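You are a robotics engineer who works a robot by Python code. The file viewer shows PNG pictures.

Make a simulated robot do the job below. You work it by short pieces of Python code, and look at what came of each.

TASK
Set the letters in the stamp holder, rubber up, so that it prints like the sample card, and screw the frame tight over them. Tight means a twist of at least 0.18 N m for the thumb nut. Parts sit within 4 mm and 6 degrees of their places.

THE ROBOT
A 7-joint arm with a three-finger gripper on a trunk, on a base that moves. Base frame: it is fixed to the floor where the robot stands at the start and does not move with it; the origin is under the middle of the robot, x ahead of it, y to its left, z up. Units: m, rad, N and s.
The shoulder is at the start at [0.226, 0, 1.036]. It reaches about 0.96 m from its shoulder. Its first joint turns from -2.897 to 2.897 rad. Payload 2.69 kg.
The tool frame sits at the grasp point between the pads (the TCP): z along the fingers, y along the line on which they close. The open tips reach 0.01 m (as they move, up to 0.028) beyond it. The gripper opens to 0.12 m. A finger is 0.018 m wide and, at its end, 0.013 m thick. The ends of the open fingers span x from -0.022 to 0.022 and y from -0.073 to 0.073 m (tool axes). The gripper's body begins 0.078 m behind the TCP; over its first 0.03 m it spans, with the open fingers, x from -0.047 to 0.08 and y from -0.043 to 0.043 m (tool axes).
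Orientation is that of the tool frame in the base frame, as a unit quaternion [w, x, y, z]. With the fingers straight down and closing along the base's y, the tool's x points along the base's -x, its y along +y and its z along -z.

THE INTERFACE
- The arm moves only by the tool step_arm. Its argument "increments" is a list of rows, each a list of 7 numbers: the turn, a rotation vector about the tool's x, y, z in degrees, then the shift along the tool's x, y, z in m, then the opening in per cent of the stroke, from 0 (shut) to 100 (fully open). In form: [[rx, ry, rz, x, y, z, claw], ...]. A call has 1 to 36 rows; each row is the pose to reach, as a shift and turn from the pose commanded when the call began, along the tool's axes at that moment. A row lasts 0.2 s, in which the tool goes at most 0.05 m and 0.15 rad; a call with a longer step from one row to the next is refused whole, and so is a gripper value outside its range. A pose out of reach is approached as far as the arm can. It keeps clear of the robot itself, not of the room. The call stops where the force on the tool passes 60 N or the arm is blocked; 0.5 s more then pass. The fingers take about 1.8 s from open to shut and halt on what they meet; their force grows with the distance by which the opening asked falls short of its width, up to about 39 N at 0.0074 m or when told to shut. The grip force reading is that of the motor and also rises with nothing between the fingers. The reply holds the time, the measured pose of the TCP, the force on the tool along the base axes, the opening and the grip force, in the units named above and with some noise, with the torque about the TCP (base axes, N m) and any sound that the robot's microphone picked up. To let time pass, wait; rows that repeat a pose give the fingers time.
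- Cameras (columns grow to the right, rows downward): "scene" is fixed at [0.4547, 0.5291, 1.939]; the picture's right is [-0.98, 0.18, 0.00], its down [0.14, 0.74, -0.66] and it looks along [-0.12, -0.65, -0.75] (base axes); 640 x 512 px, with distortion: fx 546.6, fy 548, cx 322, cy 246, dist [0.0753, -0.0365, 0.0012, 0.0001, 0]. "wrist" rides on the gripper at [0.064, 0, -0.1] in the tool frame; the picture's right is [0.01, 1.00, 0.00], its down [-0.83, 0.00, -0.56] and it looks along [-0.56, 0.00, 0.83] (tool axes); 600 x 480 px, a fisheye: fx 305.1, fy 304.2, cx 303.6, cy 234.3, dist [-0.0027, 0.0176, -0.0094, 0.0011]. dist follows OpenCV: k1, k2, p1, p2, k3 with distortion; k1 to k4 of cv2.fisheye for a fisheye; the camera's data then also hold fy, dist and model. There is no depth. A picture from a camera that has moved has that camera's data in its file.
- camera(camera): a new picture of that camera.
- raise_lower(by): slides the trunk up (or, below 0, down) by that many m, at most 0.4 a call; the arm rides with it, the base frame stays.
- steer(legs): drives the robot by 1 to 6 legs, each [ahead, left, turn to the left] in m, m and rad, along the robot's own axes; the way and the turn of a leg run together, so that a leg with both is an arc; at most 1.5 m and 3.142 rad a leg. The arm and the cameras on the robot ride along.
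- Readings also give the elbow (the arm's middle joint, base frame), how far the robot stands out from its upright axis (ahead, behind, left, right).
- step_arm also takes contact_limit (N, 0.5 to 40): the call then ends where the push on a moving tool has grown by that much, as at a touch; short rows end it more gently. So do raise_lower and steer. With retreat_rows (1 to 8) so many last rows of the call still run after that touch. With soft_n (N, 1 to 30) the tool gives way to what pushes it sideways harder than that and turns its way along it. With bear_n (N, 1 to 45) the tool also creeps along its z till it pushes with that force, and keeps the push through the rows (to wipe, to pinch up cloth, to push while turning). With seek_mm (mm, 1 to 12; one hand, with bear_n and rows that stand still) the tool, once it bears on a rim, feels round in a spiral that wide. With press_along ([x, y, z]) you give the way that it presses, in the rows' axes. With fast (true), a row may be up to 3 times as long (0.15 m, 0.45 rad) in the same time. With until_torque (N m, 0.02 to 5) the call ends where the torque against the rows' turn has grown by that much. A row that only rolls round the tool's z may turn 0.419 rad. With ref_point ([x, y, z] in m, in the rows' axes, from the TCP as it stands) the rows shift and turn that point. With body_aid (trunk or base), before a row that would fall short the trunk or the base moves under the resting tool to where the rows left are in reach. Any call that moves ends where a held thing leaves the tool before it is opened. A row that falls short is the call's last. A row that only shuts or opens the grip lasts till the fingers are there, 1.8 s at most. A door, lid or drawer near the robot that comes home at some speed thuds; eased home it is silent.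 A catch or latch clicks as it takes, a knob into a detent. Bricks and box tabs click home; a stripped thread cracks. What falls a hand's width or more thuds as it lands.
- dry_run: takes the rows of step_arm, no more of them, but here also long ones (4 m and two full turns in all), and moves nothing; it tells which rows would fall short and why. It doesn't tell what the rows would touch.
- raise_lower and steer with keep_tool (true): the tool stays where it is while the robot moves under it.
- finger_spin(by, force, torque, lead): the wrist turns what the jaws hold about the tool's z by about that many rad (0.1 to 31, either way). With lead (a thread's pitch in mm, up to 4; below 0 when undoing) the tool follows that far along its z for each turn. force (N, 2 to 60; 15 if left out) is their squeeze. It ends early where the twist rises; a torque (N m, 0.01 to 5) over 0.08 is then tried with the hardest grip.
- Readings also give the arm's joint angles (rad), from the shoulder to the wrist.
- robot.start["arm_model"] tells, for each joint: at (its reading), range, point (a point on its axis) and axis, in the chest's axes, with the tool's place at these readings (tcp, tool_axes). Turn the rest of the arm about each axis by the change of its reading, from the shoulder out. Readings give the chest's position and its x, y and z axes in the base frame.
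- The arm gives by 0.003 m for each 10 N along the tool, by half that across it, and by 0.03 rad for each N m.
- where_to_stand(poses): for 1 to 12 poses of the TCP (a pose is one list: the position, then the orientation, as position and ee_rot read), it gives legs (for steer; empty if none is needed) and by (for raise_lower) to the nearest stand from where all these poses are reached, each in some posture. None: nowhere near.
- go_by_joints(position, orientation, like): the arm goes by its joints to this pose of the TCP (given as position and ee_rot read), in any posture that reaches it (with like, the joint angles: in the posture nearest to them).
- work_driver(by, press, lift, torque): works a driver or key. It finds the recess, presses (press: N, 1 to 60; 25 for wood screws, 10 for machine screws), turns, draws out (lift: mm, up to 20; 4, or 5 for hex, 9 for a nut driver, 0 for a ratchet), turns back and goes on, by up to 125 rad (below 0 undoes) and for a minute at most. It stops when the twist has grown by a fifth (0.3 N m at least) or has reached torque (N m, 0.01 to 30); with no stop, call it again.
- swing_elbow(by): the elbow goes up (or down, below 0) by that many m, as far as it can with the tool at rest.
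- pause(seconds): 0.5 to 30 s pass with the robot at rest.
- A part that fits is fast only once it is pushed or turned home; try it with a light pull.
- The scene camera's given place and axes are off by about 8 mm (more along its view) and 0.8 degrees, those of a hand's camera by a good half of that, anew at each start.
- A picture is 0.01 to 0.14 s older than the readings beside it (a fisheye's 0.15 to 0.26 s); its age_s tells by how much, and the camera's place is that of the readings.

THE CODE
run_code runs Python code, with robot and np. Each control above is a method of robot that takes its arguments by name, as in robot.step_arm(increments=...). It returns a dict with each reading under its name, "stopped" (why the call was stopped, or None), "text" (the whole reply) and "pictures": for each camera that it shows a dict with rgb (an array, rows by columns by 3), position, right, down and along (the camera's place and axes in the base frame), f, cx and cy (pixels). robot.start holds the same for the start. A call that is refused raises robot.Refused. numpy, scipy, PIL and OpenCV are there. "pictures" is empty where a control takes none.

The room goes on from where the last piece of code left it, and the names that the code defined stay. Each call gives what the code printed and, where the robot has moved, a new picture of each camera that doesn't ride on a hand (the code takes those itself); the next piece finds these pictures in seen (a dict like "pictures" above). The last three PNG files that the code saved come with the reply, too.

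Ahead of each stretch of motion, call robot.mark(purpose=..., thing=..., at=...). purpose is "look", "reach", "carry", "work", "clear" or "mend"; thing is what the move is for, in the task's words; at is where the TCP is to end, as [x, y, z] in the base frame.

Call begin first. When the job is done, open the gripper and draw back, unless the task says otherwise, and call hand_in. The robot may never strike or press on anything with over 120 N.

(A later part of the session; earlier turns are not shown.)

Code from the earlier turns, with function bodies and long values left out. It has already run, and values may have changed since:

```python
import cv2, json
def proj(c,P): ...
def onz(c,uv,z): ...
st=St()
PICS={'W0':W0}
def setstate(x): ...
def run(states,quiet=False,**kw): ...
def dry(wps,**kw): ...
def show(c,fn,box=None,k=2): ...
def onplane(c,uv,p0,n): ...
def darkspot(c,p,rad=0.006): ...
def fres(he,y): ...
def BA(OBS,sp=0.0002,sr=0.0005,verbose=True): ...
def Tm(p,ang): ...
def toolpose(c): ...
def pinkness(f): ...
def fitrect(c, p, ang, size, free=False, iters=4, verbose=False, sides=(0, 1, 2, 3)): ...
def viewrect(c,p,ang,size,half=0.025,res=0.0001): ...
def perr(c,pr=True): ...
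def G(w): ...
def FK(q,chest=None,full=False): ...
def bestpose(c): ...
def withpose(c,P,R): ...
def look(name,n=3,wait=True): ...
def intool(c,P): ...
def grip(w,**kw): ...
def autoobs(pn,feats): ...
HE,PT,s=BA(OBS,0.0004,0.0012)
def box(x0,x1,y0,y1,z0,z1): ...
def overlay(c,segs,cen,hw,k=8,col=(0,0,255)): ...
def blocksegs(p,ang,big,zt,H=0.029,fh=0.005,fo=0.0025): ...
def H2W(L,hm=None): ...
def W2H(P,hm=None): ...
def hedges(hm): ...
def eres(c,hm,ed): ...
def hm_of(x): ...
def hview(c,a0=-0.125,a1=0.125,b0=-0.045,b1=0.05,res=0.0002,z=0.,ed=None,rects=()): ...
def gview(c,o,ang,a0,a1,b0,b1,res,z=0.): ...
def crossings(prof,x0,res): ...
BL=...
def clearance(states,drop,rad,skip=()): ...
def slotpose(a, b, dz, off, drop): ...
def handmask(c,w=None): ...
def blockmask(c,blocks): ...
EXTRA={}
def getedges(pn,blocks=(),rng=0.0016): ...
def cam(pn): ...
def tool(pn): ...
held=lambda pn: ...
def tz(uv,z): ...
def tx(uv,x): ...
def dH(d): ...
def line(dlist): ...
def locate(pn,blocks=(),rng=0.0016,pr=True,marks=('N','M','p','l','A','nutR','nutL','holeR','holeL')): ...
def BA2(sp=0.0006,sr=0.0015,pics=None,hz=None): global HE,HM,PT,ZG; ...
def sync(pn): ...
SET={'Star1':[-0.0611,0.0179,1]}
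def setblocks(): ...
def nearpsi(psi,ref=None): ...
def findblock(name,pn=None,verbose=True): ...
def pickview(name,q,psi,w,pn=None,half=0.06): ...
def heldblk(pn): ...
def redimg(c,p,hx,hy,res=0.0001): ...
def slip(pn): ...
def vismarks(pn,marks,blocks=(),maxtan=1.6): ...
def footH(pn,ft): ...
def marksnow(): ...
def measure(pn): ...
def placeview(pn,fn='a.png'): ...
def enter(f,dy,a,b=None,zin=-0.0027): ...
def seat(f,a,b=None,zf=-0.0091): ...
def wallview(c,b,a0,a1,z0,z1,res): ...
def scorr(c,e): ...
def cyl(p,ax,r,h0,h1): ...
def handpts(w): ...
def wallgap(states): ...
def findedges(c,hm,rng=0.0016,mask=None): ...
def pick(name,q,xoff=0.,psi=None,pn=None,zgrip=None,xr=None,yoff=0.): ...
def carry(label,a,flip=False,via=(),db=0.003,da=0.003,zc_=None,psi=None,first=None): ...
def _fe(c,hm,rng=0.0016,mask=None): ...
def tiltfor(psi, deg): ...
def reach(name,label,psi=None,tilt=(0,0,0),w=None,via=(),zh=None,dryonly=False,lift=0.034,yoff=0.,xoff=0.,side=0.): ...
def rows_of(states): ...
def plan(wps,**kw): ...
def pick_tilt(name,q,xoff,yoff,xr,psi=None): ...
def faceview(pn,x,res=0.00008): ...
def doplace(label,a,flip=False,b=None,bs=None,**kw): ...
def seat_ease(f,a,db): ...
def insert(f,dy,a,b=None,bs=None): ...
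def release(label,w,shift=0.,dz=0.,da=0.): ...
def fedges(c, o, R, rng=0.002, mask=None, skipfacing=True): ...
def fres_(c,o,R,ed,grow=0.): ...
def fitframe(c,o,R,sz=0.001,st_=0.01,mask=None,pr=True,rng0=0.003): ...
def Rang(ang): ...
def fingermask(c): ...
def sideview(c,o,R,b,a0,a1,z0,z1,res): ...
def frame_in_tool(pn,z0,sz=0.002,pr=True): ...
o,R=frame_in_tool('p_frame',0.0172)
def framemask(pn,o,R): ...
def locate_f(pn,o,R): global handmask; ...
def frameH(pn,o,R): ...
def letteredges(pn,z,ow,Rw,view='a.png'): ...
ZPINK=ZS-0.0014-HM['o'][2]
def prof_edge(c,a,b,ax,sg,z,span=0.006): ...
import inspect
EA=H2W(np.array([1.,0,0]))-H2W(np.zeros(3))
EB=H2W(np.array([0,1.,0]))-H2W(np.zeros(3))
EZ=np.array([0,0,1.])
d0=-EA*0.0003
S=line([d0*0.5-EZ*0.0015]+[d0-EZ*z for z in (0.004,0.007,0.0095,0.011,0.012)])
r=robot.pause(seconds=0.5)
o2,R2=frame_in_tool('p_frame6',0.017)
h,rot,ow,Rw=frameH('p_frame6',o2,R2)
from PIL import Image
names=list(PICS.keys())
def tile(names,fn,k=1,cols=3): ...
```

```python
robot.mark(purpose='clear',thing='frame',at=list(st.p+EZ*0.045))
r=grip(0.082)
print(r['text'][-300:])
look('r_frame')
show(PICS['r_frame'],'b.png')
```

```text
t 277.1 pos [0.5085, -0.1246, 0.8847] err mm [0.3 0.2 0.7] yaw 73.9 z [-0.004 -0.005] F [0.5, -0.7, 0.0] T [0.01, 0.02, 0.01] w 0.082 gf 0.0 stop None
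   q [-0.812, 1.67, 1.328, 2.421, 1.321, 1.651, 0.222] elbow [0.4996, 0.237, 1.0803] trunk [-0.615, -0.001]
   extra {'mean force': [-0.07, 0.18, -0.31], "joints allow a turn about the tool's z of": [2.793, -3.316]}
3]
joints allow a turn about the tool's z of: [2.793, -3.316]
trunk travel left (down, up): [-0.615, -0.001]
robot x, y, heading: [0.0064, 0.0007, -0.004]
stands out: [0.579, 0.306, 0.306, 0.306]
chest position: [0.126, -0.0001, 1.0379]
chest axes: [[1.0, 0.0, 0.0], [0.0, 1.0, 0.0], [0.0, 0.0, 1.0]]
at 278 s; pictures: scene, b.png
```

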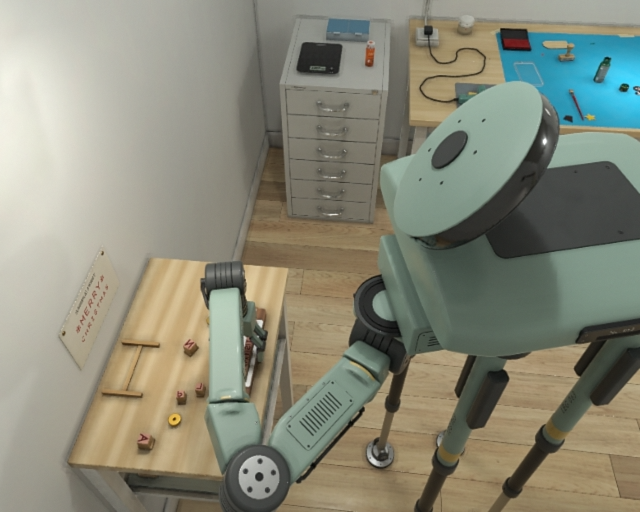

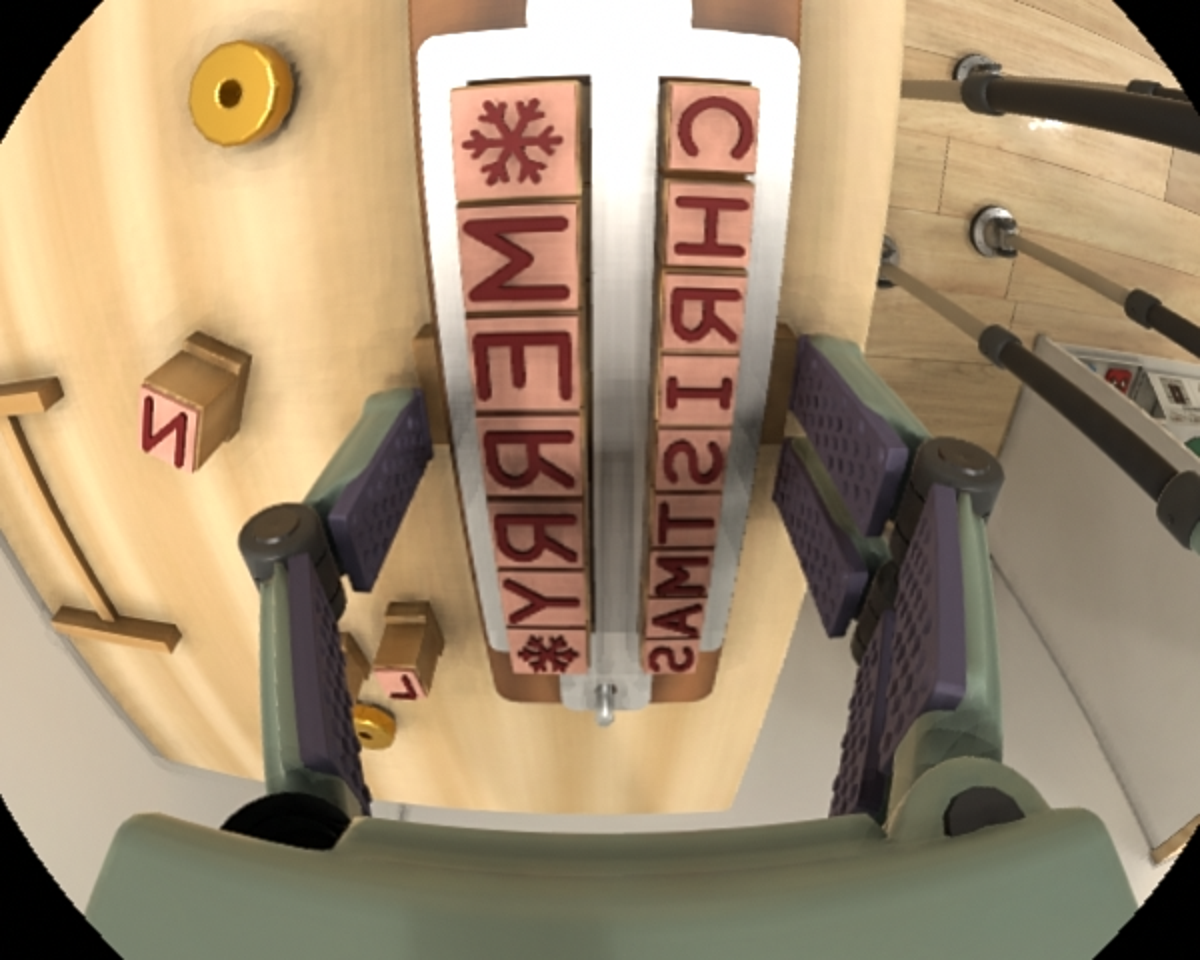

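```python
o3,R3=frame_in_tool('r_frame',0.0235)
locate_f('r_frame',o3,R3); h,rot,ow,Rw=frameH('r_frame',o3,R3); print(h,rot)
print({k:(np.round(v,4), np.round(W2H(np.array(v)),4)) for k,v in PT.items()})
print('EXTRA',[k for k in EXTRA])
def crops(items,fn,half=30,k=8,cols=4):
    ims=[]
    for pn,P in items:
        c=cam(pn); u=proj(c,np.array(P)).reshape(-1)
        x0,y0=int(round(u[0]))-half,int(round(u[1]))-half
        im=Image.fromarray(np.asarray(PICS[pn]['rgb']).astype(np.uint8)).crop((x0,y0,x0+2*half,y0+2*half)).resize((2*half*k,2*half*k),Image.BICUBIC)
        a=np.array(im); cv2.drawMarker(a,(int((u[0]-x0+0.5)*k),int((u[1]-y0+0.5)*k)),(0,255,0),cv2.MARKER_CROSS,14,1)
        cv2.putText(a,pn,(4,16),cv2.FONT_HERSHEY_SIMPLEX,0.6,(0,0,255),1)
        ims.append(a)
    while len(ims)%cols: ims.append(ims[0]*0)
    Image.fromarray(np.vstack([np.hstack(ims[i:i+cols]) for i in range(0,len(ims),cols)])).save(fn)
SR=H2W(np.array([0.103,0.003,0.0177])); SL=H2W(np.array([-0.103,0.003,0.0177]))
crops([('s_c',SR),('s_h',SR),('s_Star2',SR),('L1',SR),('L1',SL),('r_frame',SL),('s_c',SL),('c_frame',SL)],'a.png',half=22,k=8)
crops([('r_frame',PT['nutR']),('s_c',PT['nutR']),('L1',PT['nutR']),('s_m',PT['nutR']),('c_starL',PT['nutL']),('r_frame',PT['nutL']),('h_Y',PT['nutL']),('h_a',PT['nutL'])],'c.png',half=36,k=5)
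```

```text
frame fit [ 7.800e-01 -1.000e-02 -1.200e+00  1.047e+01 -1.960e+00 -1.830e+00
  1.800e-01] {0: (31, -0.01), 2: (22, 0.01), 3: (24, 0.01), 5: (26, -0.01), 10: (2, -0.08), 11: (2, 0.08), 14: (3, 0.11), 15: (3, -0.2)}
frame in tool mm [7.80e-01 1.00e-02 2.47e+01] rot deg [0.6  0.11 0.11]
locate [-0.2  -0.5   0.67 -0.11  0.26  0.62] n {8: 4, 9: 4} med mm 0.071 ['N', 'nutR'] [ 0.2  -0.07 -0.2  -0.02]
[-0.00070479  0.00246843  0.00403424] [ 0.54616914 -0.35214794 -0.08046171]
{'A': (array([0.7093, 0.0352, 0.8685]), array([-0.2117,  0.1507,  0.0122])), 'N': (array([ 0.6178, -0.1599,  0.8685]), array([0.0011, 0.1173, 0.0122])), 'R1': (array([ 0.5459, -0.298 ,  0.8685]), array([0.1538, 0.0868, 0.0122])), 'Star1': (array([ 0.7548, -0.0047,  0.8685]), array([-0.1861,  0.2055,  0.0122])), 'Y': (array([0.5915, 0.0437, 0.8685]), array([-0.187 ,  0.0353,  0.0122])), 'a': (array([ 0.8072, -0.0013,  0.8685]), array([-0.204 ,  0.2549,  0.0122])), 'bLf': (array([ 0.5562, -0.0654,  0.8567]), array([-0.0724,  0.0318,  0.0004])), 'bLn': (array([ 0.5293, -0.0576,  0.8567]), array([-0.0724,  0.0038,  0.0004])), 'bRf': (array([ 0.5161, -0.2048,  0.8567]), array([0.0727, 0.0322, 0.0004])), 'bRn': (array([ 0.489 , -0.197 ,  0.8567]), array([0.0727, 0.004 , 0.0004])), 'holeL': (array([ 0.7696, -0.0418,  0.8551]), array([-0.1546,  0.2302, -0.0012])), 'holeR': (array([ 0.7122, -0.2397,  0.8551]), array([ 0.0514,  0.2303, -0.0012])), 'nutL': (array([ 0.654 , -0.0011,  0.8504]), array([-0.1615,  0.1077, -0.0059])), 'nutR': (array([ 0.5673, -0.2269,  0.8504]), array([ 0.0796,  0.0875, -0.0059])), 'p': (array([ 0.6402, -0.0436,  0.8685]), array([-0.1168,  0.1064,  0.0122])), 's1': (array([0.5445, 0.0659, 0.8685]), array([-0.1952, -0.0161,  0.0122])), 'sLf': (array([ 0.5218, -0.0552,  0.8567]),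 array([-0.0726, -0.0041,  0.0004])), 'sLn': (array([ 0.5004, -0.049 ,  0.8567]), array([-0.0725, -0.0264,  0.0004])), 'sRf': (array([ 0.4816, -0.1947,  0.8567]), array([ 0.0726, -0.0037,  0.0004])), 'sRn': (array([ 0.4598, -0.189 ,  0.8567]), array([ 0.0732, -0.0262,  0.0004])), 'studL': (array([ 0.5371, -0.0278,  0.8741]), array([-0.1032,  0.003 ,  0.0178])), 'studR': (array([ 0.4793, -0.2258,  0.8741]), array([0.1031, 0.0028, 0.0178])), 'M': (array([ 0.6301, -0.0938,  0.8685]), array([-0.0657,  0.1107,  0.0122])), 'R2': (array([ 0.5466, -0.3557,  0.8685]), array([0.2091, 0.1036, 0.0122])), 'E': (array([ 0.6824, -0.3191,  0.8685]), array([0.136 , 0.2238, 0.0122])), 'm': (array([ 0.7012, -0.3775,  0.8684]), array([0.1869, 0.2581, 0.0121])), 'r': (array([ 0.6788, -0.411 ,  0.8684]), array([0.2253, 0.2459, 0.0121])), 'i': (array([ 0.6162, -0.3627,  0.8685]), array([0.1964, 0.1724, 0.0122])), 'h': (array([ 0.6698, -0.2702,  0.8685]), array([0.0926, 0.1981, 0.0122])), 'c': (array([ 0.492 , -0.2983,  0.8685]), array([0.1692, 0.0351, 0.0122])), 's2': (array([ 0.4323, -0.3114,  0.8684]), array([ 0.1984, -0.0185,  0.0121])), 'Star2': (array([ 0.4725, -0.3557,  0.8685]), array([0.2297, 0.0325, 0.0122])), 't': (array([ 0.6188, -0.245 ,  0.8685]), array([0.0826, 0.142 , 0.0122]))}
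EXTRA ['L1', 'W0', 'g_starL', 'h_starL', 'p_starL', 'p_starL2', 'p_starL3', 'p_starL4', 'p_starL5', 'p_starL6', 'p_starL7', 'r_starL', 'p_Y', 'e_Y', 's_Y', 'r_Y', 'h_Y', 'p_R1', 'e_R1', 's_R1', 'r_R1', 'p_R2', 'e_R2', 's_R2', 'r_R2', 'h_R1', 'h_R2', 'p_E', 'e_E', 's_E', 'r_E', 'h_E', 'p_M', 'e_M', 's_M', 'r_M', 'p_Star2', 'e_Star2', 's_Star2', 'r_Star2', 'p_s1', 'e_s1', 's_s1', 'r_s1', 'p_a', 'e_a', 's_a', 'r_a', 'p_m', 'e_m', 's_m', 'r_m', 'p_t', 'e_t', 's_t', 'r_t', 'p_s2', 'e_s2', 's_s2', 'r_s2', 'p_i', 'e_i', 's_i', 'r_i', 'p_r', 'e_r', 's_r', 'r_r', 'p_h', 'e_h', 's_h', 'r_h', 'p_c', 'e_c', 's_c', 'r_c', 'p_frame', 'p_frame2', 'p_frame3', 'p_frame4', 'p_frame5', 'p_frame6', 'r_frame']
at 278 s; pictures: a.png, c.png
```

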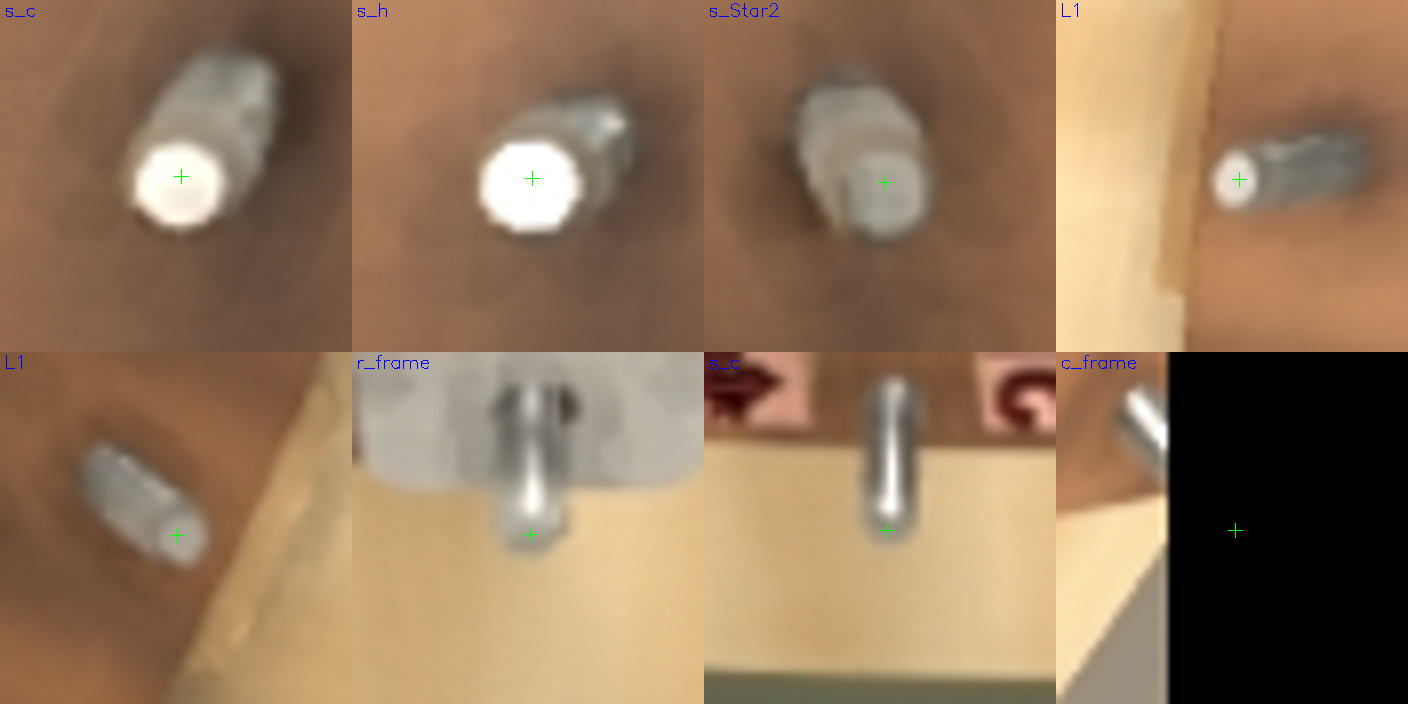

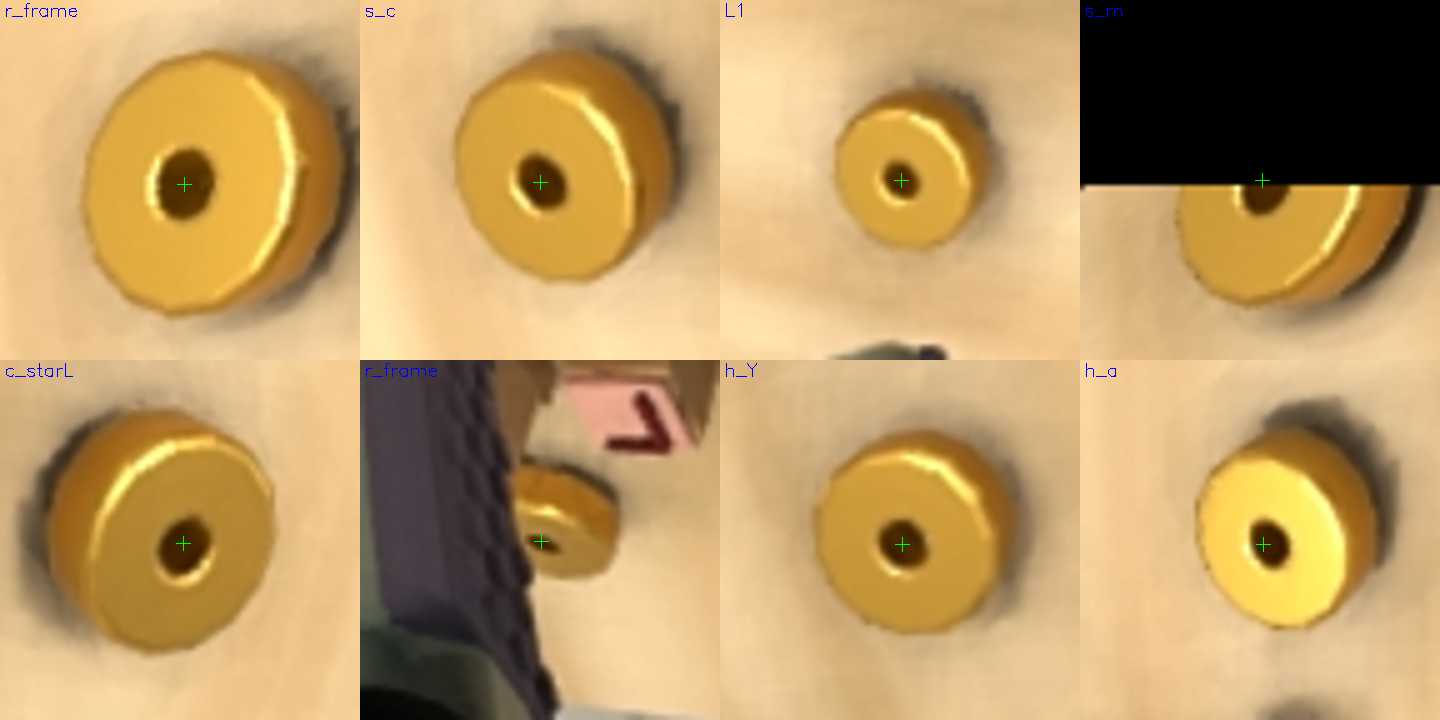

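```python
from scipy.optimize import least_squares
def fitpt(obs,P0):
    cs=[(cam(pn),proj(cam(pn),P0).reshape(-1)+np.array(d)) for pn,d in obs]
    f=lambda P: np.concatenate([proj(c,P).reshape(-1)-u for c,u in cs])
    s=least_squares(f,P0); return s.x,s.fun
P,res=fitpt([('s_c',(-.25,1.1)),('s_h',(-.25,1.0)),('s_Star2',(.25,1.6)),('L1',(-.4,.1))],SR); print(W2H(P)*1000,res)
P2,res=fitpt([('L1',(.5,.3)),('r_frame',(0,0.2)),('s_c',(0.2,0.3))],SL); print(W2H(P2)*1000,res)
# nut outline
def goldmask(c):
    im=np.asarray(c['rgb']).astype(float); 
    return (im[...,0]-im[...,2])/(im[...,0]+20)
def cyl_outline(c,P,rad,h,axis=np.array([0,0,-1.])):
    t=np.linspace(0,2*np.pi,90,endpoint=False)
    e1=np.cross(axis,[1,0,0.]); e1/=np.linalg.norm(e1); e2=np.cross(axis,e1)
    ring=rad*(np.cos(t)[:,None]*e1+np.sin(t)[:,None]*e2)
    return proj(c,P+ring),proj(c,P+ring+axis*h)
ims=[]
for pn,key in [('r_frame','nutR'),('s_c','nutR'),('c_starL','nutL')]:
    c=cam(pn); u=proj(c,PT[key]).reshape(-1); half=38;k=7
    x0,y0=int(u[0])-half,int(u[1])-half
    a=np.array(Image.fromarray(np.asarray(PICS[pn]['rgb']).astype(np.uint8)).crop((x0,y0,x0+2*half,y0+2*half)).resize((2*half*k,2*half*k),Image.BICUBIC))
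    for rad,hh,col in [(0.012,0.012,(255,0,0)),(0.0025,0,(0,255,255))]:
        for U in cyl_outline(c,PT[key]+EZ*0.0,rad,hh):
            cv2.polylines(a,[((U-[x0,y0]+0.5)*k).astype(np.int32)],True,col,1)
    ims.append(a)
Image.fromarray(np.hstack(ims)).save('a.png')
print(BL.keys(), SET.keys() if hasattr(SET,'keys') else len(SET))
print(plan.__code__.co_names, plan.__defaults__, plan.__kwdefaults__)
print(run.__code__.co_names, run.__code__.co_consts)
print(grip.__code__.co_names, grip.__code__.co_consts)
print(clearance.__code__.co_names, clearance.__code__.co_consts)
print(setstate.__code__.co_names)
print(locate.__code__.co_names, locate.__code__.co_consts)
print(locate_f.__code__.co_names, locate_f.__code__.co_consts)
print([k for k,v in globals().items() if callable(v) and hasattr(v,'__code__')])
```

```text
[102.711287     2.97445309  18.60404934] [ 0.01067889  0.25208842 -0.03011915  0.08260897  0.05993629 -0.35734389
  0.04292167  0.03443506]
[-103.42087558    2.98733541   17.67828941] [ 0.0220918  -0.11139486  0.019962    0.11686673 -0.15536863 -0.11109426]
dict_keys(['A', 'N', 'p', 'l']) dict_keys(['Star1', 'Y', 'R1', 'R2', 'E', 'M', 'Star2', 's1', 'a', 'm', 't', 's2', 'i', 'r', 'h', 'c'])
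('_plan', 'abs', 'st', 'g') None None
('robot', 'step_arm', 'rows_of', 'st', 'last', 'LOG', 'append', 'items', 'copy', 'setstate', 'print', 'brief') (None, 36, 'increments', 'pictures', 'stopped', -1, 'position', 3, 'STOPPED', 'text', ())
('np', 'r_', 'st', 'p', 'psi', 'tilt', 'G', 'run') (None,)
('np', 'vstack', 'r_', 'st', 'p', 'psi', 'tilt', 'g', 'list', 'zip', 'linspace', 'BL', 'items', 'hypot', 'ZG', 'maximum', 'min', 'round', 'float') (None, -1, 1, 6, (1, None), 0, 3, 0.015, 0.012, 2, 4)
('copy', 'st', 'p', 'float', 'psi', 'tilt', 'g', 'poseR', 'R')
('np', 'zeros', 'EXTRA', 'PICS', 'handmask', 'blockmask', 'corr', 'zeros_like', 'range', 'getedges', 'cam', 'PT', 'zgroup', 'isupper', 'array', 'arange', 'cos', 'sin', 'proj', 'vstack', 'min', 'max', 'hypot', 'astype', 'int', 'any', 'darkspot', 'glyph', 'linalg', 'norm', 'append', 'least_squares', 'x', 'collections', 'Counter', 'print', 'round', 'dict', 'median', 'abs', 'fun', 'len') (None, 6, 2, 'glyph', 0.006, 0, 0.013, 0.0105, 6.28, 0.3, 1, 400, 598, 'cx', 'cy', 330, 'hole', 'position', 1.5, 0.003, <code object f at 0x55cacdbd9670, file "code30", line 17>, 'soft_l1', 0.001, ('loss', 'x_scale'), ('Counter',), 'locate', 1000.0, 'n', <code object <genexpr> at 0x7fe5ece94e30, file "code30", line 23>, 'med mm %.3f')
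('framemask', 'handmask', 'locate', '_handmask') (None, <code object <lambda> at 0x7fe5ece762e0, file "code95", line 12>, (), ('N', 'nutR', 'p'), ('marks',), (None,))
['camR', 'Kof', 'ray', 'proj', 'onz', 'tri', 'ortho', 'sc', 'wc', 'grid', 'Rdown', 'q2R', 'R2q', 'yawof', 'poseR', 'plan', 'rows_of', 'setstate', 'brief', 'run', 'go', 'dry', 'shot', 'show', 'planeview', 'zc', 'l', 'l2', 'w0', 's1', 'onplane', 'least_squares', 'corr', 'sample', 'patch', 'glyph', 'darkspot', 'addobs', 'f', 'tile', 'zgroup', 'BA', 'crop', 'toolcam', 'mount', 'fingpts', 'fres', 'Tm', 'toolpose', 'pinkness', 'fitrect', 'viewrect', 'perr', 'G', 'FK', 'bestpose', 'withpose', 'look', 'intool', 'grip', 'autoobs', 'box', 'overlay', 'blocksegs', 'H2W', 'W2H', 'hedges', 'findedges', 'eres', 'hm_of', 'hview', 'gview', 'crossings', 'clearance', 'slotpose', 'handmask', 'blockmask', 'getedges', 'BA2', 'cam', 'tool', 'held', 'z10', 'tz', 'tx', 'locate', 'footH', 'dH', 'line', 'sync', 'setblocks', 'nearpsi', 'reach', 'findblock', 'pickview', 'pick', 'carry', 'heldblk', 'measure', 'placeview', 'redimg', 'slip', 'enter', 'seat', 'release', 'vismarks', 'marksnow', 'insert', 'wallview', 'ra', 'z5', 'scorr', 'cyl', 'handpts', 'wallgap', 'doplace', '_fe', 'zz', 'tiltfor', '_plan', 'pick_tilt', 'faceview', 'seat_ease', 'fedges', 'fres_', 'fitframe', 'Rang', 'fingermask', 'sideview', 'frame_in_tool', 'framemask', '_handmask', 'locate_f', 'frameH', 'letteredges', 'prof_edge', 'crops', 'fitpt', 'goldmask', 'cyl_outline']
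at 278 s; pictures: a.png
```

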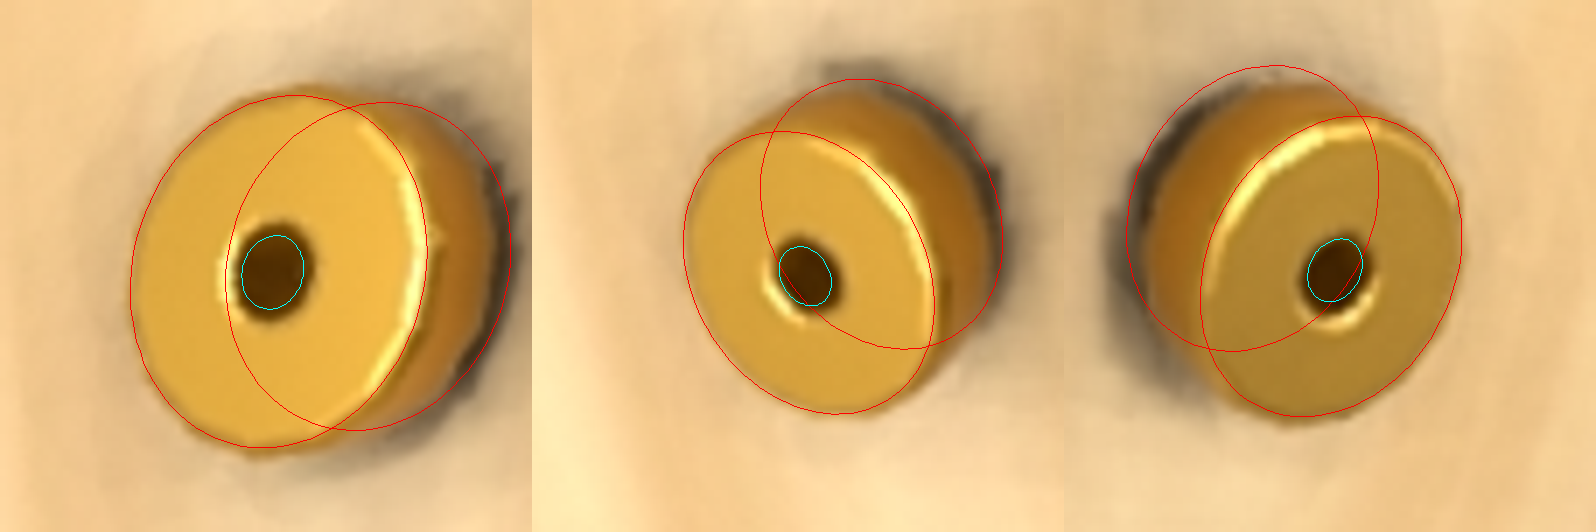

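```python
STUD={'R':H2W(np.array([0.1028,0.003,0.0183])),'L':H2W(np.array([-0.1033,0.003,0.0183]))}
st.p=np.array([0.5085,-0.1246,0.8845])
TIP=0.0278
pn=PT['nutR']
hover=np.array([pn[0],pn[1],0.8415+TIP+0.018])
wps=[dict(p=st.p+EZ*0.032),dict(p=np.r_[st.p[:2]*0.3+hover[:2]*0.7,0.920],psi=140,g=G(0.05)),dict(p=hover,psi=163.8,g=G(0.040))]
S=plan(wps)
for s in S: print(np.round(W2H(s[:3])*1000,1),np.round(s[3:],1))
print(clearance(S,0.028,0.05),wallgap(S))
print(dry(wps))
```

```text
[-2.2  2.6 34. ] [73.9  0.   0.   0.  68.3]
[-0.8  4.  43.4] [75.5  0.   0.   0.  67.7]
[ 2.5  7.4 52.8] [79.3  0.   0.   0.  66.1]
[ 7.7 12.8 60.4] [85.3  0.   0.   0.  63.7]
[14.2 19.6 61.2] [92.8  0.   0.   0.  60.7]
[20.8 26.5 61.6] [100.5   0.    0.    0.   57.6]
[27.4 33.3 62. ] [108.1   0.    0.    0.   54.5]
[34.  40.2 62.4] [115.7   0.    0.    0.   51.5]
[40.6 47.  62.8] [123.3   0.    0.    0.   48.4]
[47.3 53.9 62.7] [130.9   0.    0.    0.   45.3]
[54.2 61.2 59.8] [138.6   0.    0.    0.   42.4]
[61.6 68.8 53.8] [146.2   0.    0.    0.   39.5]
[69.1 76.6 44.9] [153.6   0.    0.    0.   36.9]
[74.8 82.6 37.3] [159.2   0.    0.    0.   34.9]
[78.3 86.2 32.6] [162.6   0.    0.    0.   33.8]
[79.6 87.5 31. ] [163.8   0.    0.    0.   33.3]
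(0.0122, 'N') (0.128, [0.081, 0.016, -0.09])
16 rows every row is in reach
None
at 278 s; pictures: scene
```

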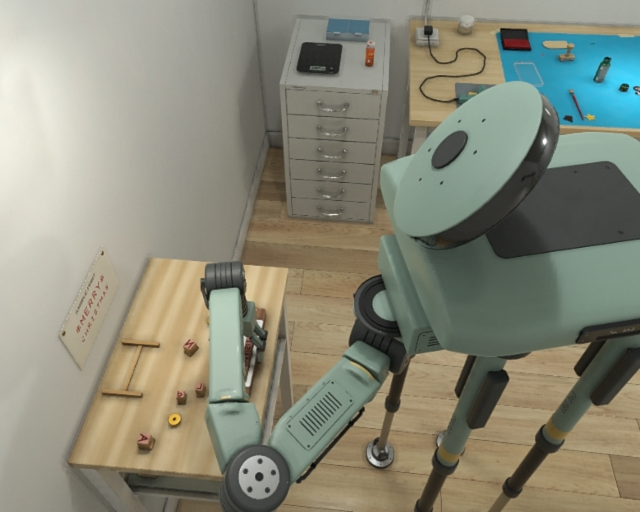

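```python
wps=[dict(p=st.p+EZ*0.040),dict(p=np.r_[st.p[:2]*0.3+hover[:2]*0.7,0.924],psi=140,g=G(0.05)),dict(p=hover,psi=163.8,g=G(0.040))]
S=plan(wps)
robot.mark(purpose='reach',thing='right thumb nut',at=[pn[0],pn[1],0.8415+TIP])
r=run(S)
look('h_nutR')
show(PICS['h_nutR'],'b.png')
c=cam('h_nutR')
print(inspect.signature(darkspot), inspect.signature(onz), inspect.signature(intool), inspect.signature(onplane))
print(darkspot(c,PT['nutR']), proj(c,PT['nutR']))
```

```text
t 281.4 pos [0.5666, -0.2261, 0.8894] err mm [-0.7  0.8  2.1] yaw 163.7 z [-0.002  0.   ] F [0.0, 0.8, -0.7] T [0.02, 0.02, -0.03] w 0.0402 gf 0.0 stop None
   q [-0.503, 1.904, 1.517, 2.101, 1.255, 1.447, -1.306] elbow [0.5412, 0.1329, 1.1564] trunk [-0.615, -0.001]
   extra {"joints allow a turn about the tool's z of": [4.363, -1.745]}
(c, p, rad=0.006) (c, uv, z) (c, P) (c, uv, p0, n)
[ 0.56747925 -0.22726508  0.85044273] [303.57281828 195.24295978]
at 282 s; pictures: scene, b.png
```

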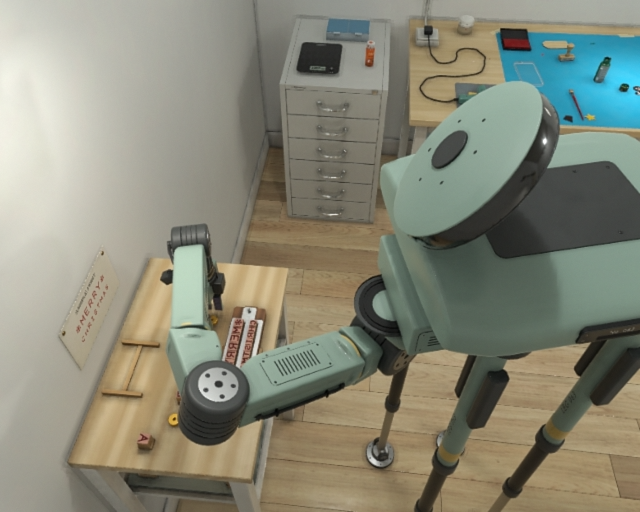

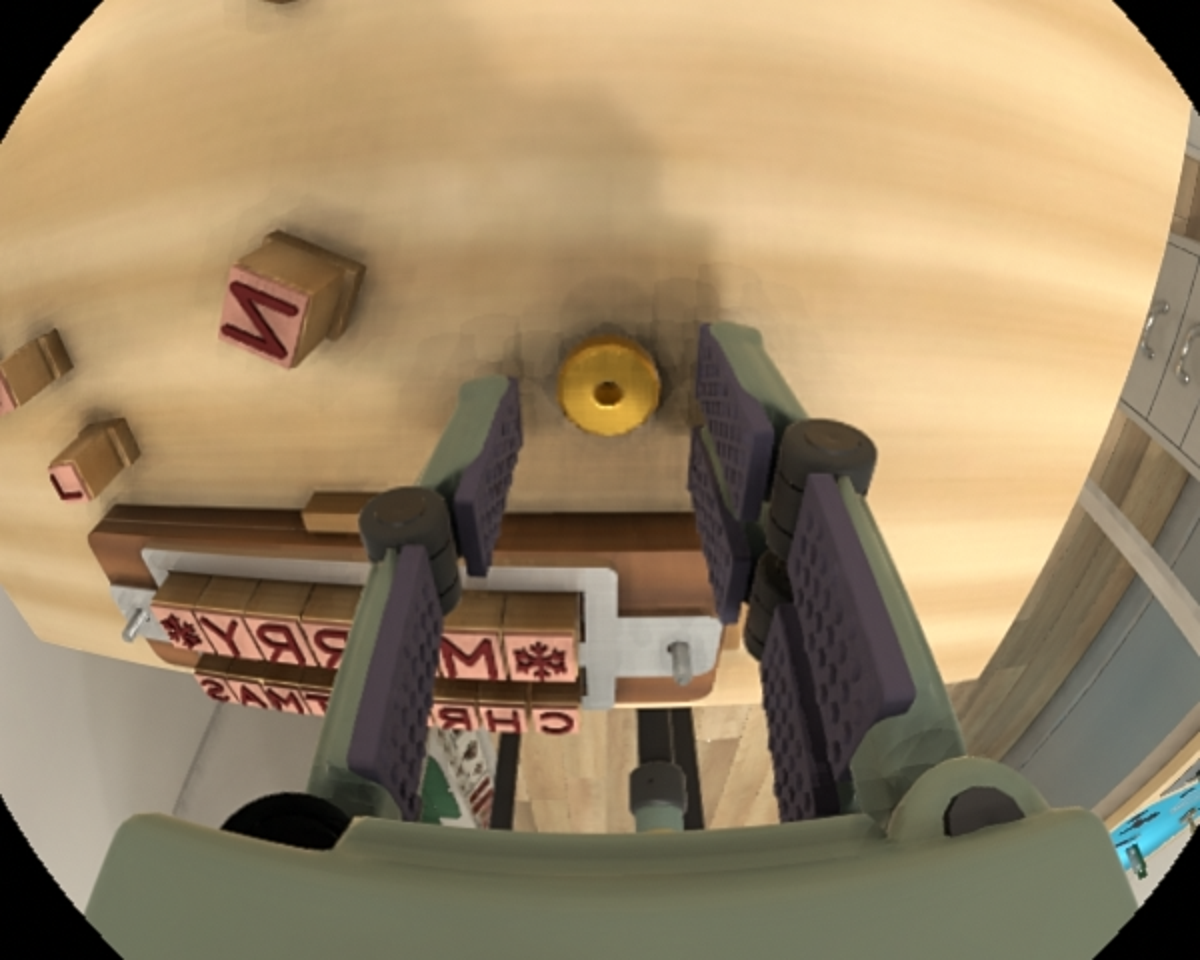

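```python
locate('h_nutR',(),marks=('N','nutR','l'))
c=cam('h_nutR'); P=darkspot(c,PT['nutR']); 
tp,tR=tool('h_nutR'); print('tool',tp,'st',st.p,'meas',st.last['position'])
print('nut in tool',tR.inv().apply(P-tp)*1000, 'world d',(P-tp)*1000)
crops([('h_nutR',P),('h_nutR',STUD['R']),('h_nutR',STUD['L']),('h_nutR',H2W(np.array([0.0737,0.03,0.004])))],'a.png',half=36,k=5)
```

```text
locate [ 0.69 -0.45 -0.22  2.75  0.03 -0.53] n {0: 25, 4: 9, 6: 5, 9: 38, 10: 3} med mm 0.294 ['N', 'nutR'] [ 0.35  0.46 -0.36  1.93]
tool [ 0.56827595 -0.22676584  0.88922836] st [ 0.56726859 -0.22685829  0.8873    ] meas [0.5666, -0.226, 0.8895]
nut in tool [ 0.16497052  0.6261393  38.78427397] world d [-2.87555293e-02 -5.59726769e-01 -3.87856295e+01]
at 282 s; pictures: a.png
```

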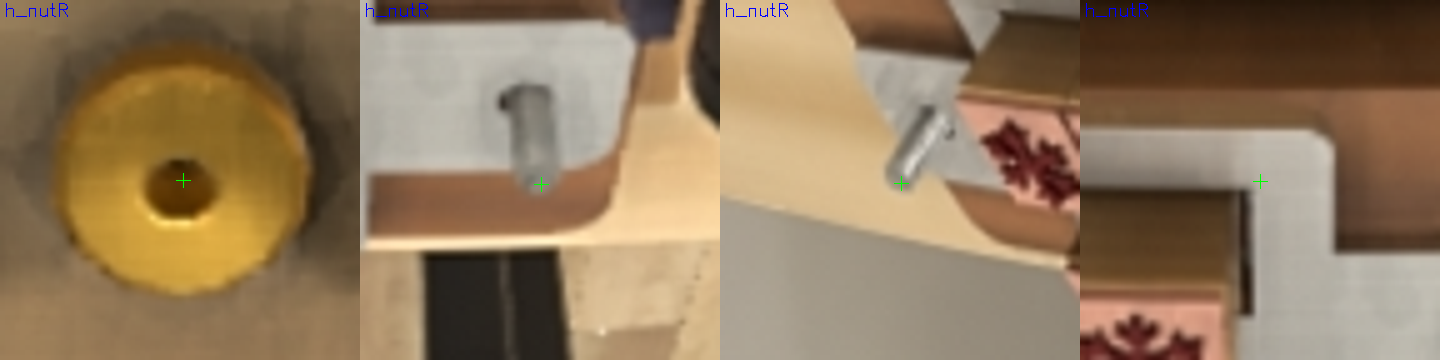

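```python
from scipy.ndimage import map_coordinates, gaussian_filter1d
def sat(c):
    im=np.asarray(c['rgb']).astype(float)
    return (im[...,0]-im[...,2])/(im[...,0]+im[...,2]+10)
def nutmodel(c,P,axis,R0=0.013,h=0.0095,ch=0.0009):
    t=np.linspace(0,2*np.pi,120,endpoint=False)
    e1=np.cross(axis,[1,0,0.]); e1/=np.linalg.norm(e1); e2=np.cross(axis,e1)
    ring=(np.cos(t)[:,None]*e1+np.sin(t)[:,None]*e2)
    pts=np.vstack([P+ring*(R0-ch),P+ring*R0+axis*ch,P+ring*R0+axis*(h-ch),P+ring*(R0-ch)+axis*h])
    return proj(c,pts)
def support(U,dirs): return (U@dirs.T).max(0), (U@dirs.T).argmax(0)
def nutfit(c,P0,axis=np.array([0,0,-1.]),free='xy',R0=0.0129,h=0.0095,mask=None,view=None,rng=4,pr=True):
    Sx=sat(c); P=np.array(P0,float); par=dict(R0=R0,h=h)
    th=np.linspace(0,2*np.pi,60,endpoint=False); dirs=np.c_[np.cos(th),np.sin(th)]
    e1=np.cross(axis,[1,0,0.]); e1/=np.linalg.norm(e1); e2=np.cross(axis,e1)
    for it in range(3):
        U=nutmodel(c,P,axis,**par); s,i=support(U,dirs)
        ss=np.arange(-rng,rng+.01,0.25); obs=[];ok=[]
        for k in range(len(dirs)):
            q=U[i[k]]+ss[:,None]*dirs[k]
            v=map_coordinates(Sx,[q[:,1],q[:,0]],order=1); g=-gaussian_filter1d(v,2.5,order=1)*4
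            j=g.argmax(); good=g[j]>0.035 and 1<j<len(ss)-2
            if mask is not None and mask[int(q[j,1]),int(q[j,0])]: good=False
            obs.append(q[j]); ok.append(good)
        obs=np.array(obs); ok=np.array(ok); sob=(obs*dirs).sum(1)
        def unpack(x):
            Q=P+e1*x[0]+e2*x[1]; p=dict(par); k=2
            if 'z' in free: Q=Q+axis*x[k]; k+=1
            if 'R' in free: p['R0']=par['R0']+x[k]; k+=1
            if 'h' in free: p['h']=par['h']+x[k]; k+=1
            return Q,p
        def f(x):
            Q,p=unpack(x); return (support(nutmodel(c,Q,axis,**p),dirs)[0]-sob)[ok]
        sol=least_squares(f,np.zeros(len(free)),loss='soft_l1',f_scale=0.3,x_scale=0.001,diff_step=None)
        P,par=unpack(sol.x); rng=2.5
    if pr: print('nutfit n',ok.sum(),'rms %.2f'%np.sqrt(np.mean(sol.fun**2)),{k:round(v*1000,2) for k,v in par.items()})
    if view:
        u=proj(c,P).reshape(-1); half=45;k=6; x0,y0=int(u[0])-half,int(u[1])-half
        a=np.array(Image.fromarray(np.asarray(c['rgb']).astype(np.uint8)).crop((x0,y0,x0+2*half,y0+2*half)).resize((2*half*k,2*half*k),Image.BICUBIC))
        hull=cv2.convexHull(((nutmodel(c,P,axis,**par)-[x0,y0]+0.5)*k).astype(np.int32)); cv2.polylines(a,[hull],True,(255,0,0),1)
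        for q in obs[ok]: cv2.circle(a,tuple(((q-[x0,y0]+0.5)*k).astype(int).tolist()),2,(0,255,0),-1)
        U=cyl_outline(c,P,0.0034,0,axis)[0]; cv2.polylines(a,[((U-[x0,y0]+0.5)*k).astype(np.int32)],True,(0,255,255),1)
        VIEWS.append(a)
    return P,par
VIEWS=[]
for pn_,key in [('r_frame','nutR'),('s_c','nutR'),('c_starL','nutL'),('h_nutR','nutR')]:
    P,par=nutfit(cam(pn_),PT[key]+EZ*0.0003,free='xyRh',view=True); print(pn_,(P-PT[key])*1000)
Image.fromarray(np.hstack(VIEWS)).save('a.png')
print('nut in tool',tR.inv().apply(P-tp)*1000, 'world d',(P-tp)*1000)
```

```text
nutfit n 60 rms 0.40 {'R0': np.float64(12.51), 'h': np.float64(8.43)}
r_frame [ 0.00256429 -0.03599817  0.3       ]
nutfit n 60 rms 0.27 {'R0': np.float64(12.46), 'h': np.float64(8.6)}
s_c [-0.22253144  0.12908626  0.3       ]
nutfit n 60 rms 0.44 {'R0': np.float64(12.41), 'h': np.float64(8.56)}
c_starL [-0.13558699  0.46951532  0.3       ]
nutfit n 60 rms 0.40 {'R0': np.float64(12.23), 'h': np.float64(11.19)}
h_nutR [-0.44595676  0.48951951  0.3       ]
nut in tool [-1.47181547  0.10915324 38.48681988] world d [ -1.45331474   0.39706628 -38.48562945]
at 282 s; pictures: none, as the robot has not moved
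```

View a.png

```text
The path a.png is not an absolute path, it should start with `/`. Maybe you meant /a.png?
```

```python
Image.fromarray(np.vstack([np.hstack(VIEWS[:2]),np.hstack(VIEWS[2:])])).save('n.png')
```

```text
at 282 s; pictures: n.png
```

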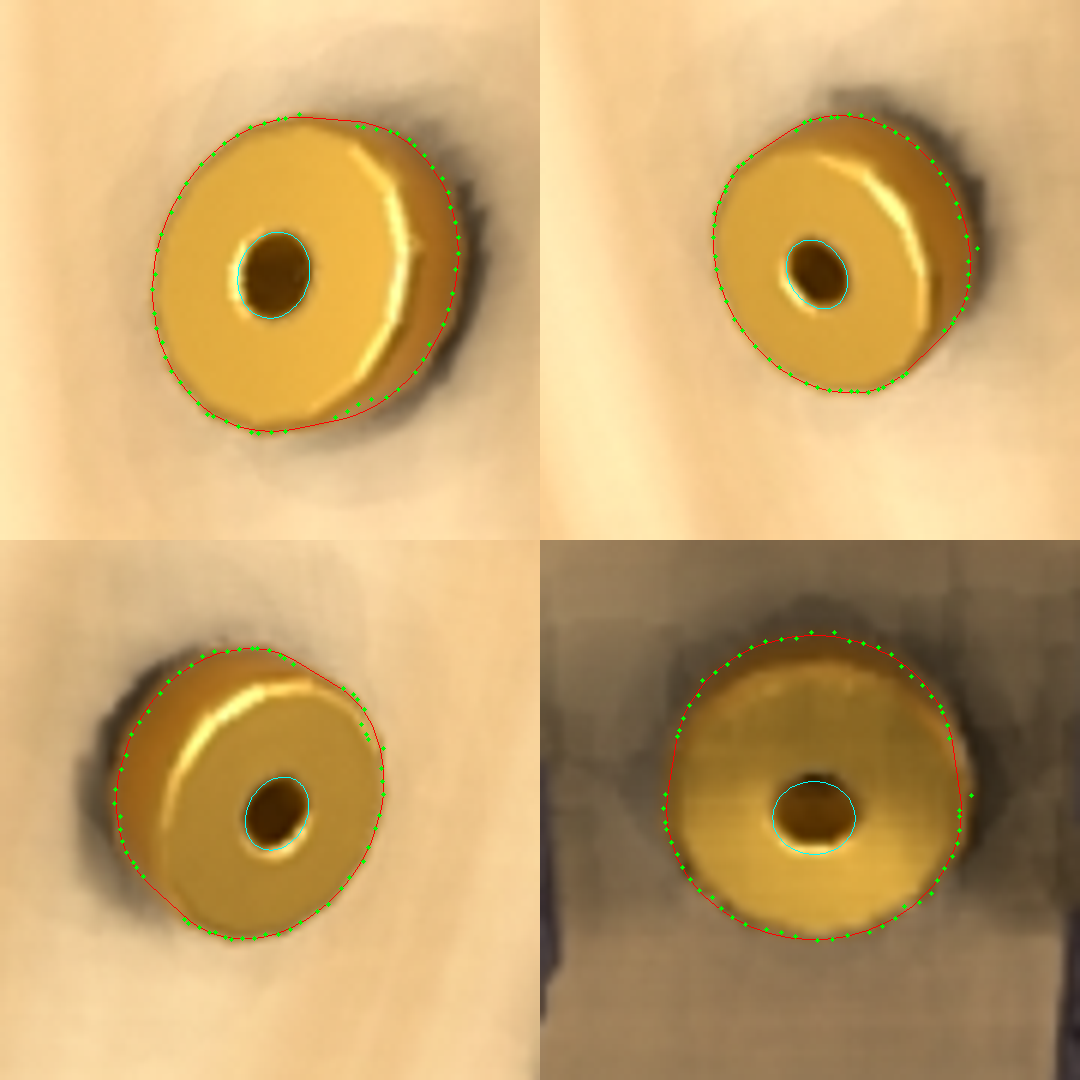

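```python
d=np.array([-0.0011,0.0003,-0.0198])
S=plan([dict(p=st.p+d*np.array([1,1,0.5]),g=G(0.036)),dict(p=st.p+d,g=G(0.034))])
r=run(S)
r=grip(0.0205)
look('c_nutR')
show(PICS['c_nutR'],'b.png')
```

```text
t 282.6 pos [0.5666, -0.2258, 0.8689] err mm [0.4 0.8 1.4] yaw 163.7 z [-0.002  0.   ] F [0.7, 0.7, 1.5] T [-0.03, 0.0, 0.0] w 0.0341 gf 0.0 stop None
   q [-0.496, 1.885, 1.56, 2.117, 1.297, 1.419, -1.318] elbow [0.5466, 0.127, 1.1475] trunk [-0.615, -0.001]
   extra {"joints allow a turn about the tool's z of": [4.363, -1.745]}
t 283.6 pos [0.5665, -0.2259, 0.8686] err mm [0.3 0.7 1.1] yaw 163.7 z [-0.002  0.   ] F [0.1, -0.1, 3.1] T [0.03, 0.04, -0.02] w 0.0237 gf 14.2 stop None
   q [-0.496, 1.885, 1.562, 2.119, 1.297, 1.417, -1.318] elbow [0.5466, 0.127, 1.1475] trunk [-0.615, -0.001]
   extra {'mean force': [-0.01, 0.01, 3.05], "joints allow a turn about the tool's z of": [4.363, -1.745]}
at 284 s; pictures: scene, b.png
```

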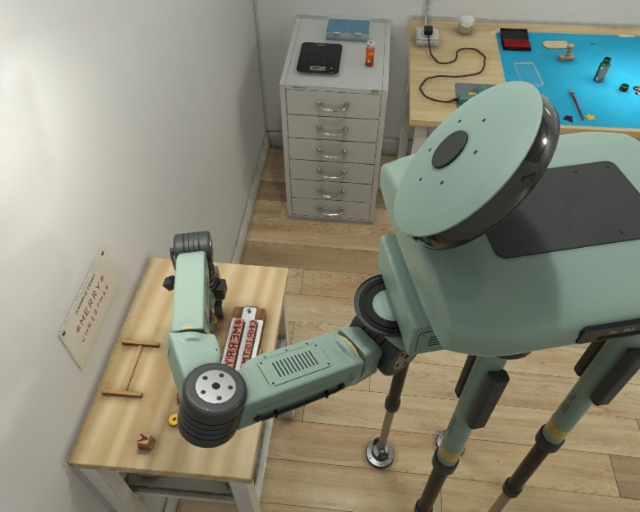

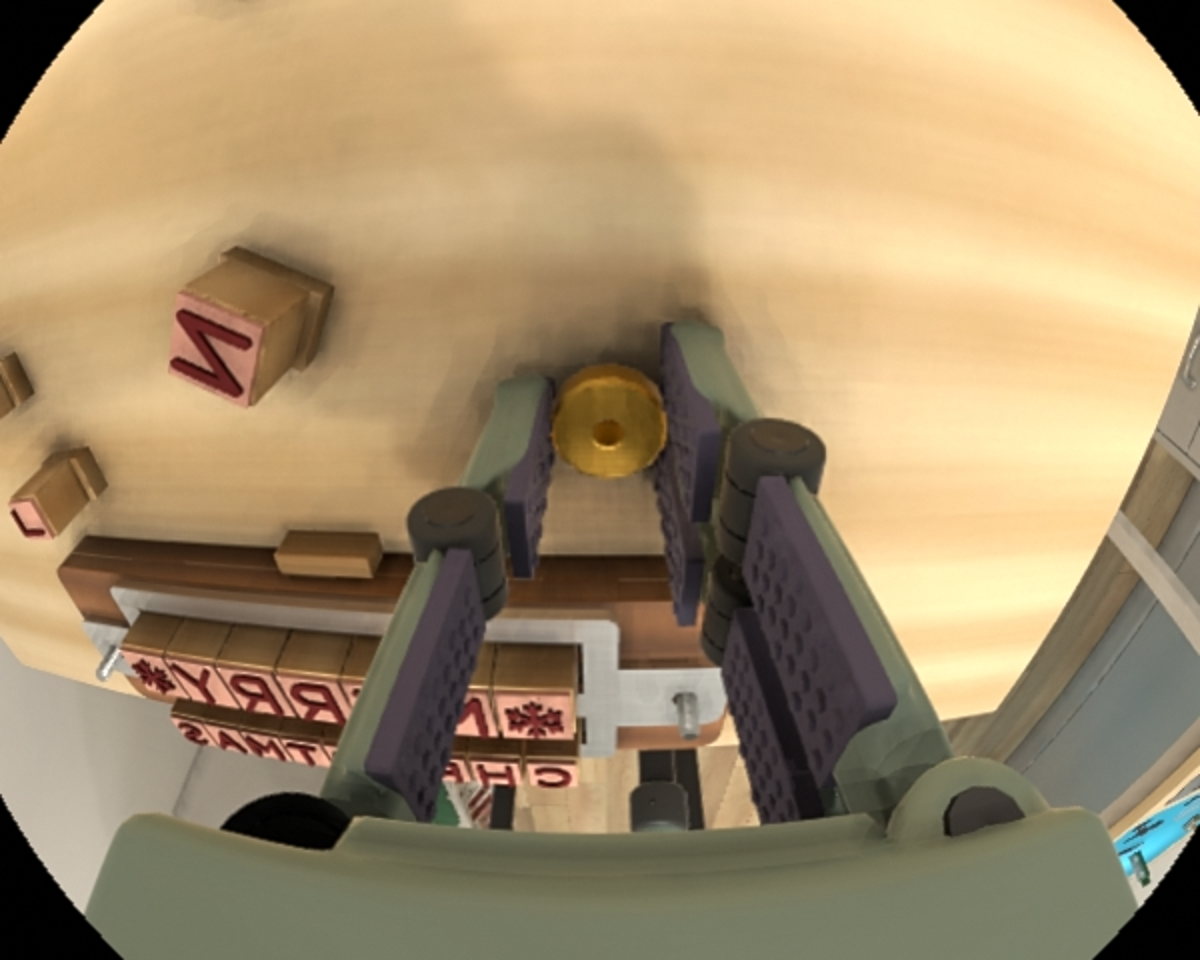

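```python
c=cam('c_nutR'); tp,tR=tool('c_nutR')
def holefit(c,P0,axis=np.array([0,0,-1.]),r0=0.0034,view=None):
    # ortho view on the nut's top plane
    e1=np.cross(axis,[1,0,0.]); e1/=np.linalg.norm(e1); e2=np.cross(axis,e1)
    g=np.arange(-0.016,0.01601,0.00005); X,Y=np.meshgrid(g,g)
    return g,X,Y
def toolortho(pn,z,half=0.017,res=0.00005,cx=0,cy=0,circles=(0.0125,0.0116,0.0034),cc=None,gain=1.6):
    c=cam(pn); tp,tR=tool(pn)
    g=np.arange(-half,half+1e-9,res); Yt,Xt=np.meshgrid(g+cy,-g+cx)   # right=+y, up=+x
    P=tR.apply(np.c_[Xt.ravel(),Yt.ravel(),np.full(Xt.size,z)])+tp
    U=proj(c,P).reshape(Xt.shape+(2,)).astype(np.float32)
    a=cv2.remap(np.asarray(c['rgb']).astype(np.uint8),U[...,0],U[...,1],cv2.INTER_CUBIC)
    a=np.clip(a.astype(float)*gain,0,255).astype(np.uint8)
    cc=(cx,cy) if cc is None else cc
    ctr=(int(round((cc[1]-cy+half)/res)),int(round((half-(cc[0]-cx))/res)))
    for r_ in circles: cv2.circle(a,ctr,int(round(r_/res)),(0,255,255),1)
    cv2.drawMarker(a,ctr,(0,255,0),cv2.MARKER_CROSS,20,1)
    return a
print(tp, tp[2]-0.8507)
Image.fromarray(np.hstack([toolortho('c_nutR',z) for z in (0.0175,0.0185)])).save('n.png')
```

```text
[ 0.56658214 -0.22588442  0.86878716] 0.018087161536235574
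at 284 s; pictures: n.png
```

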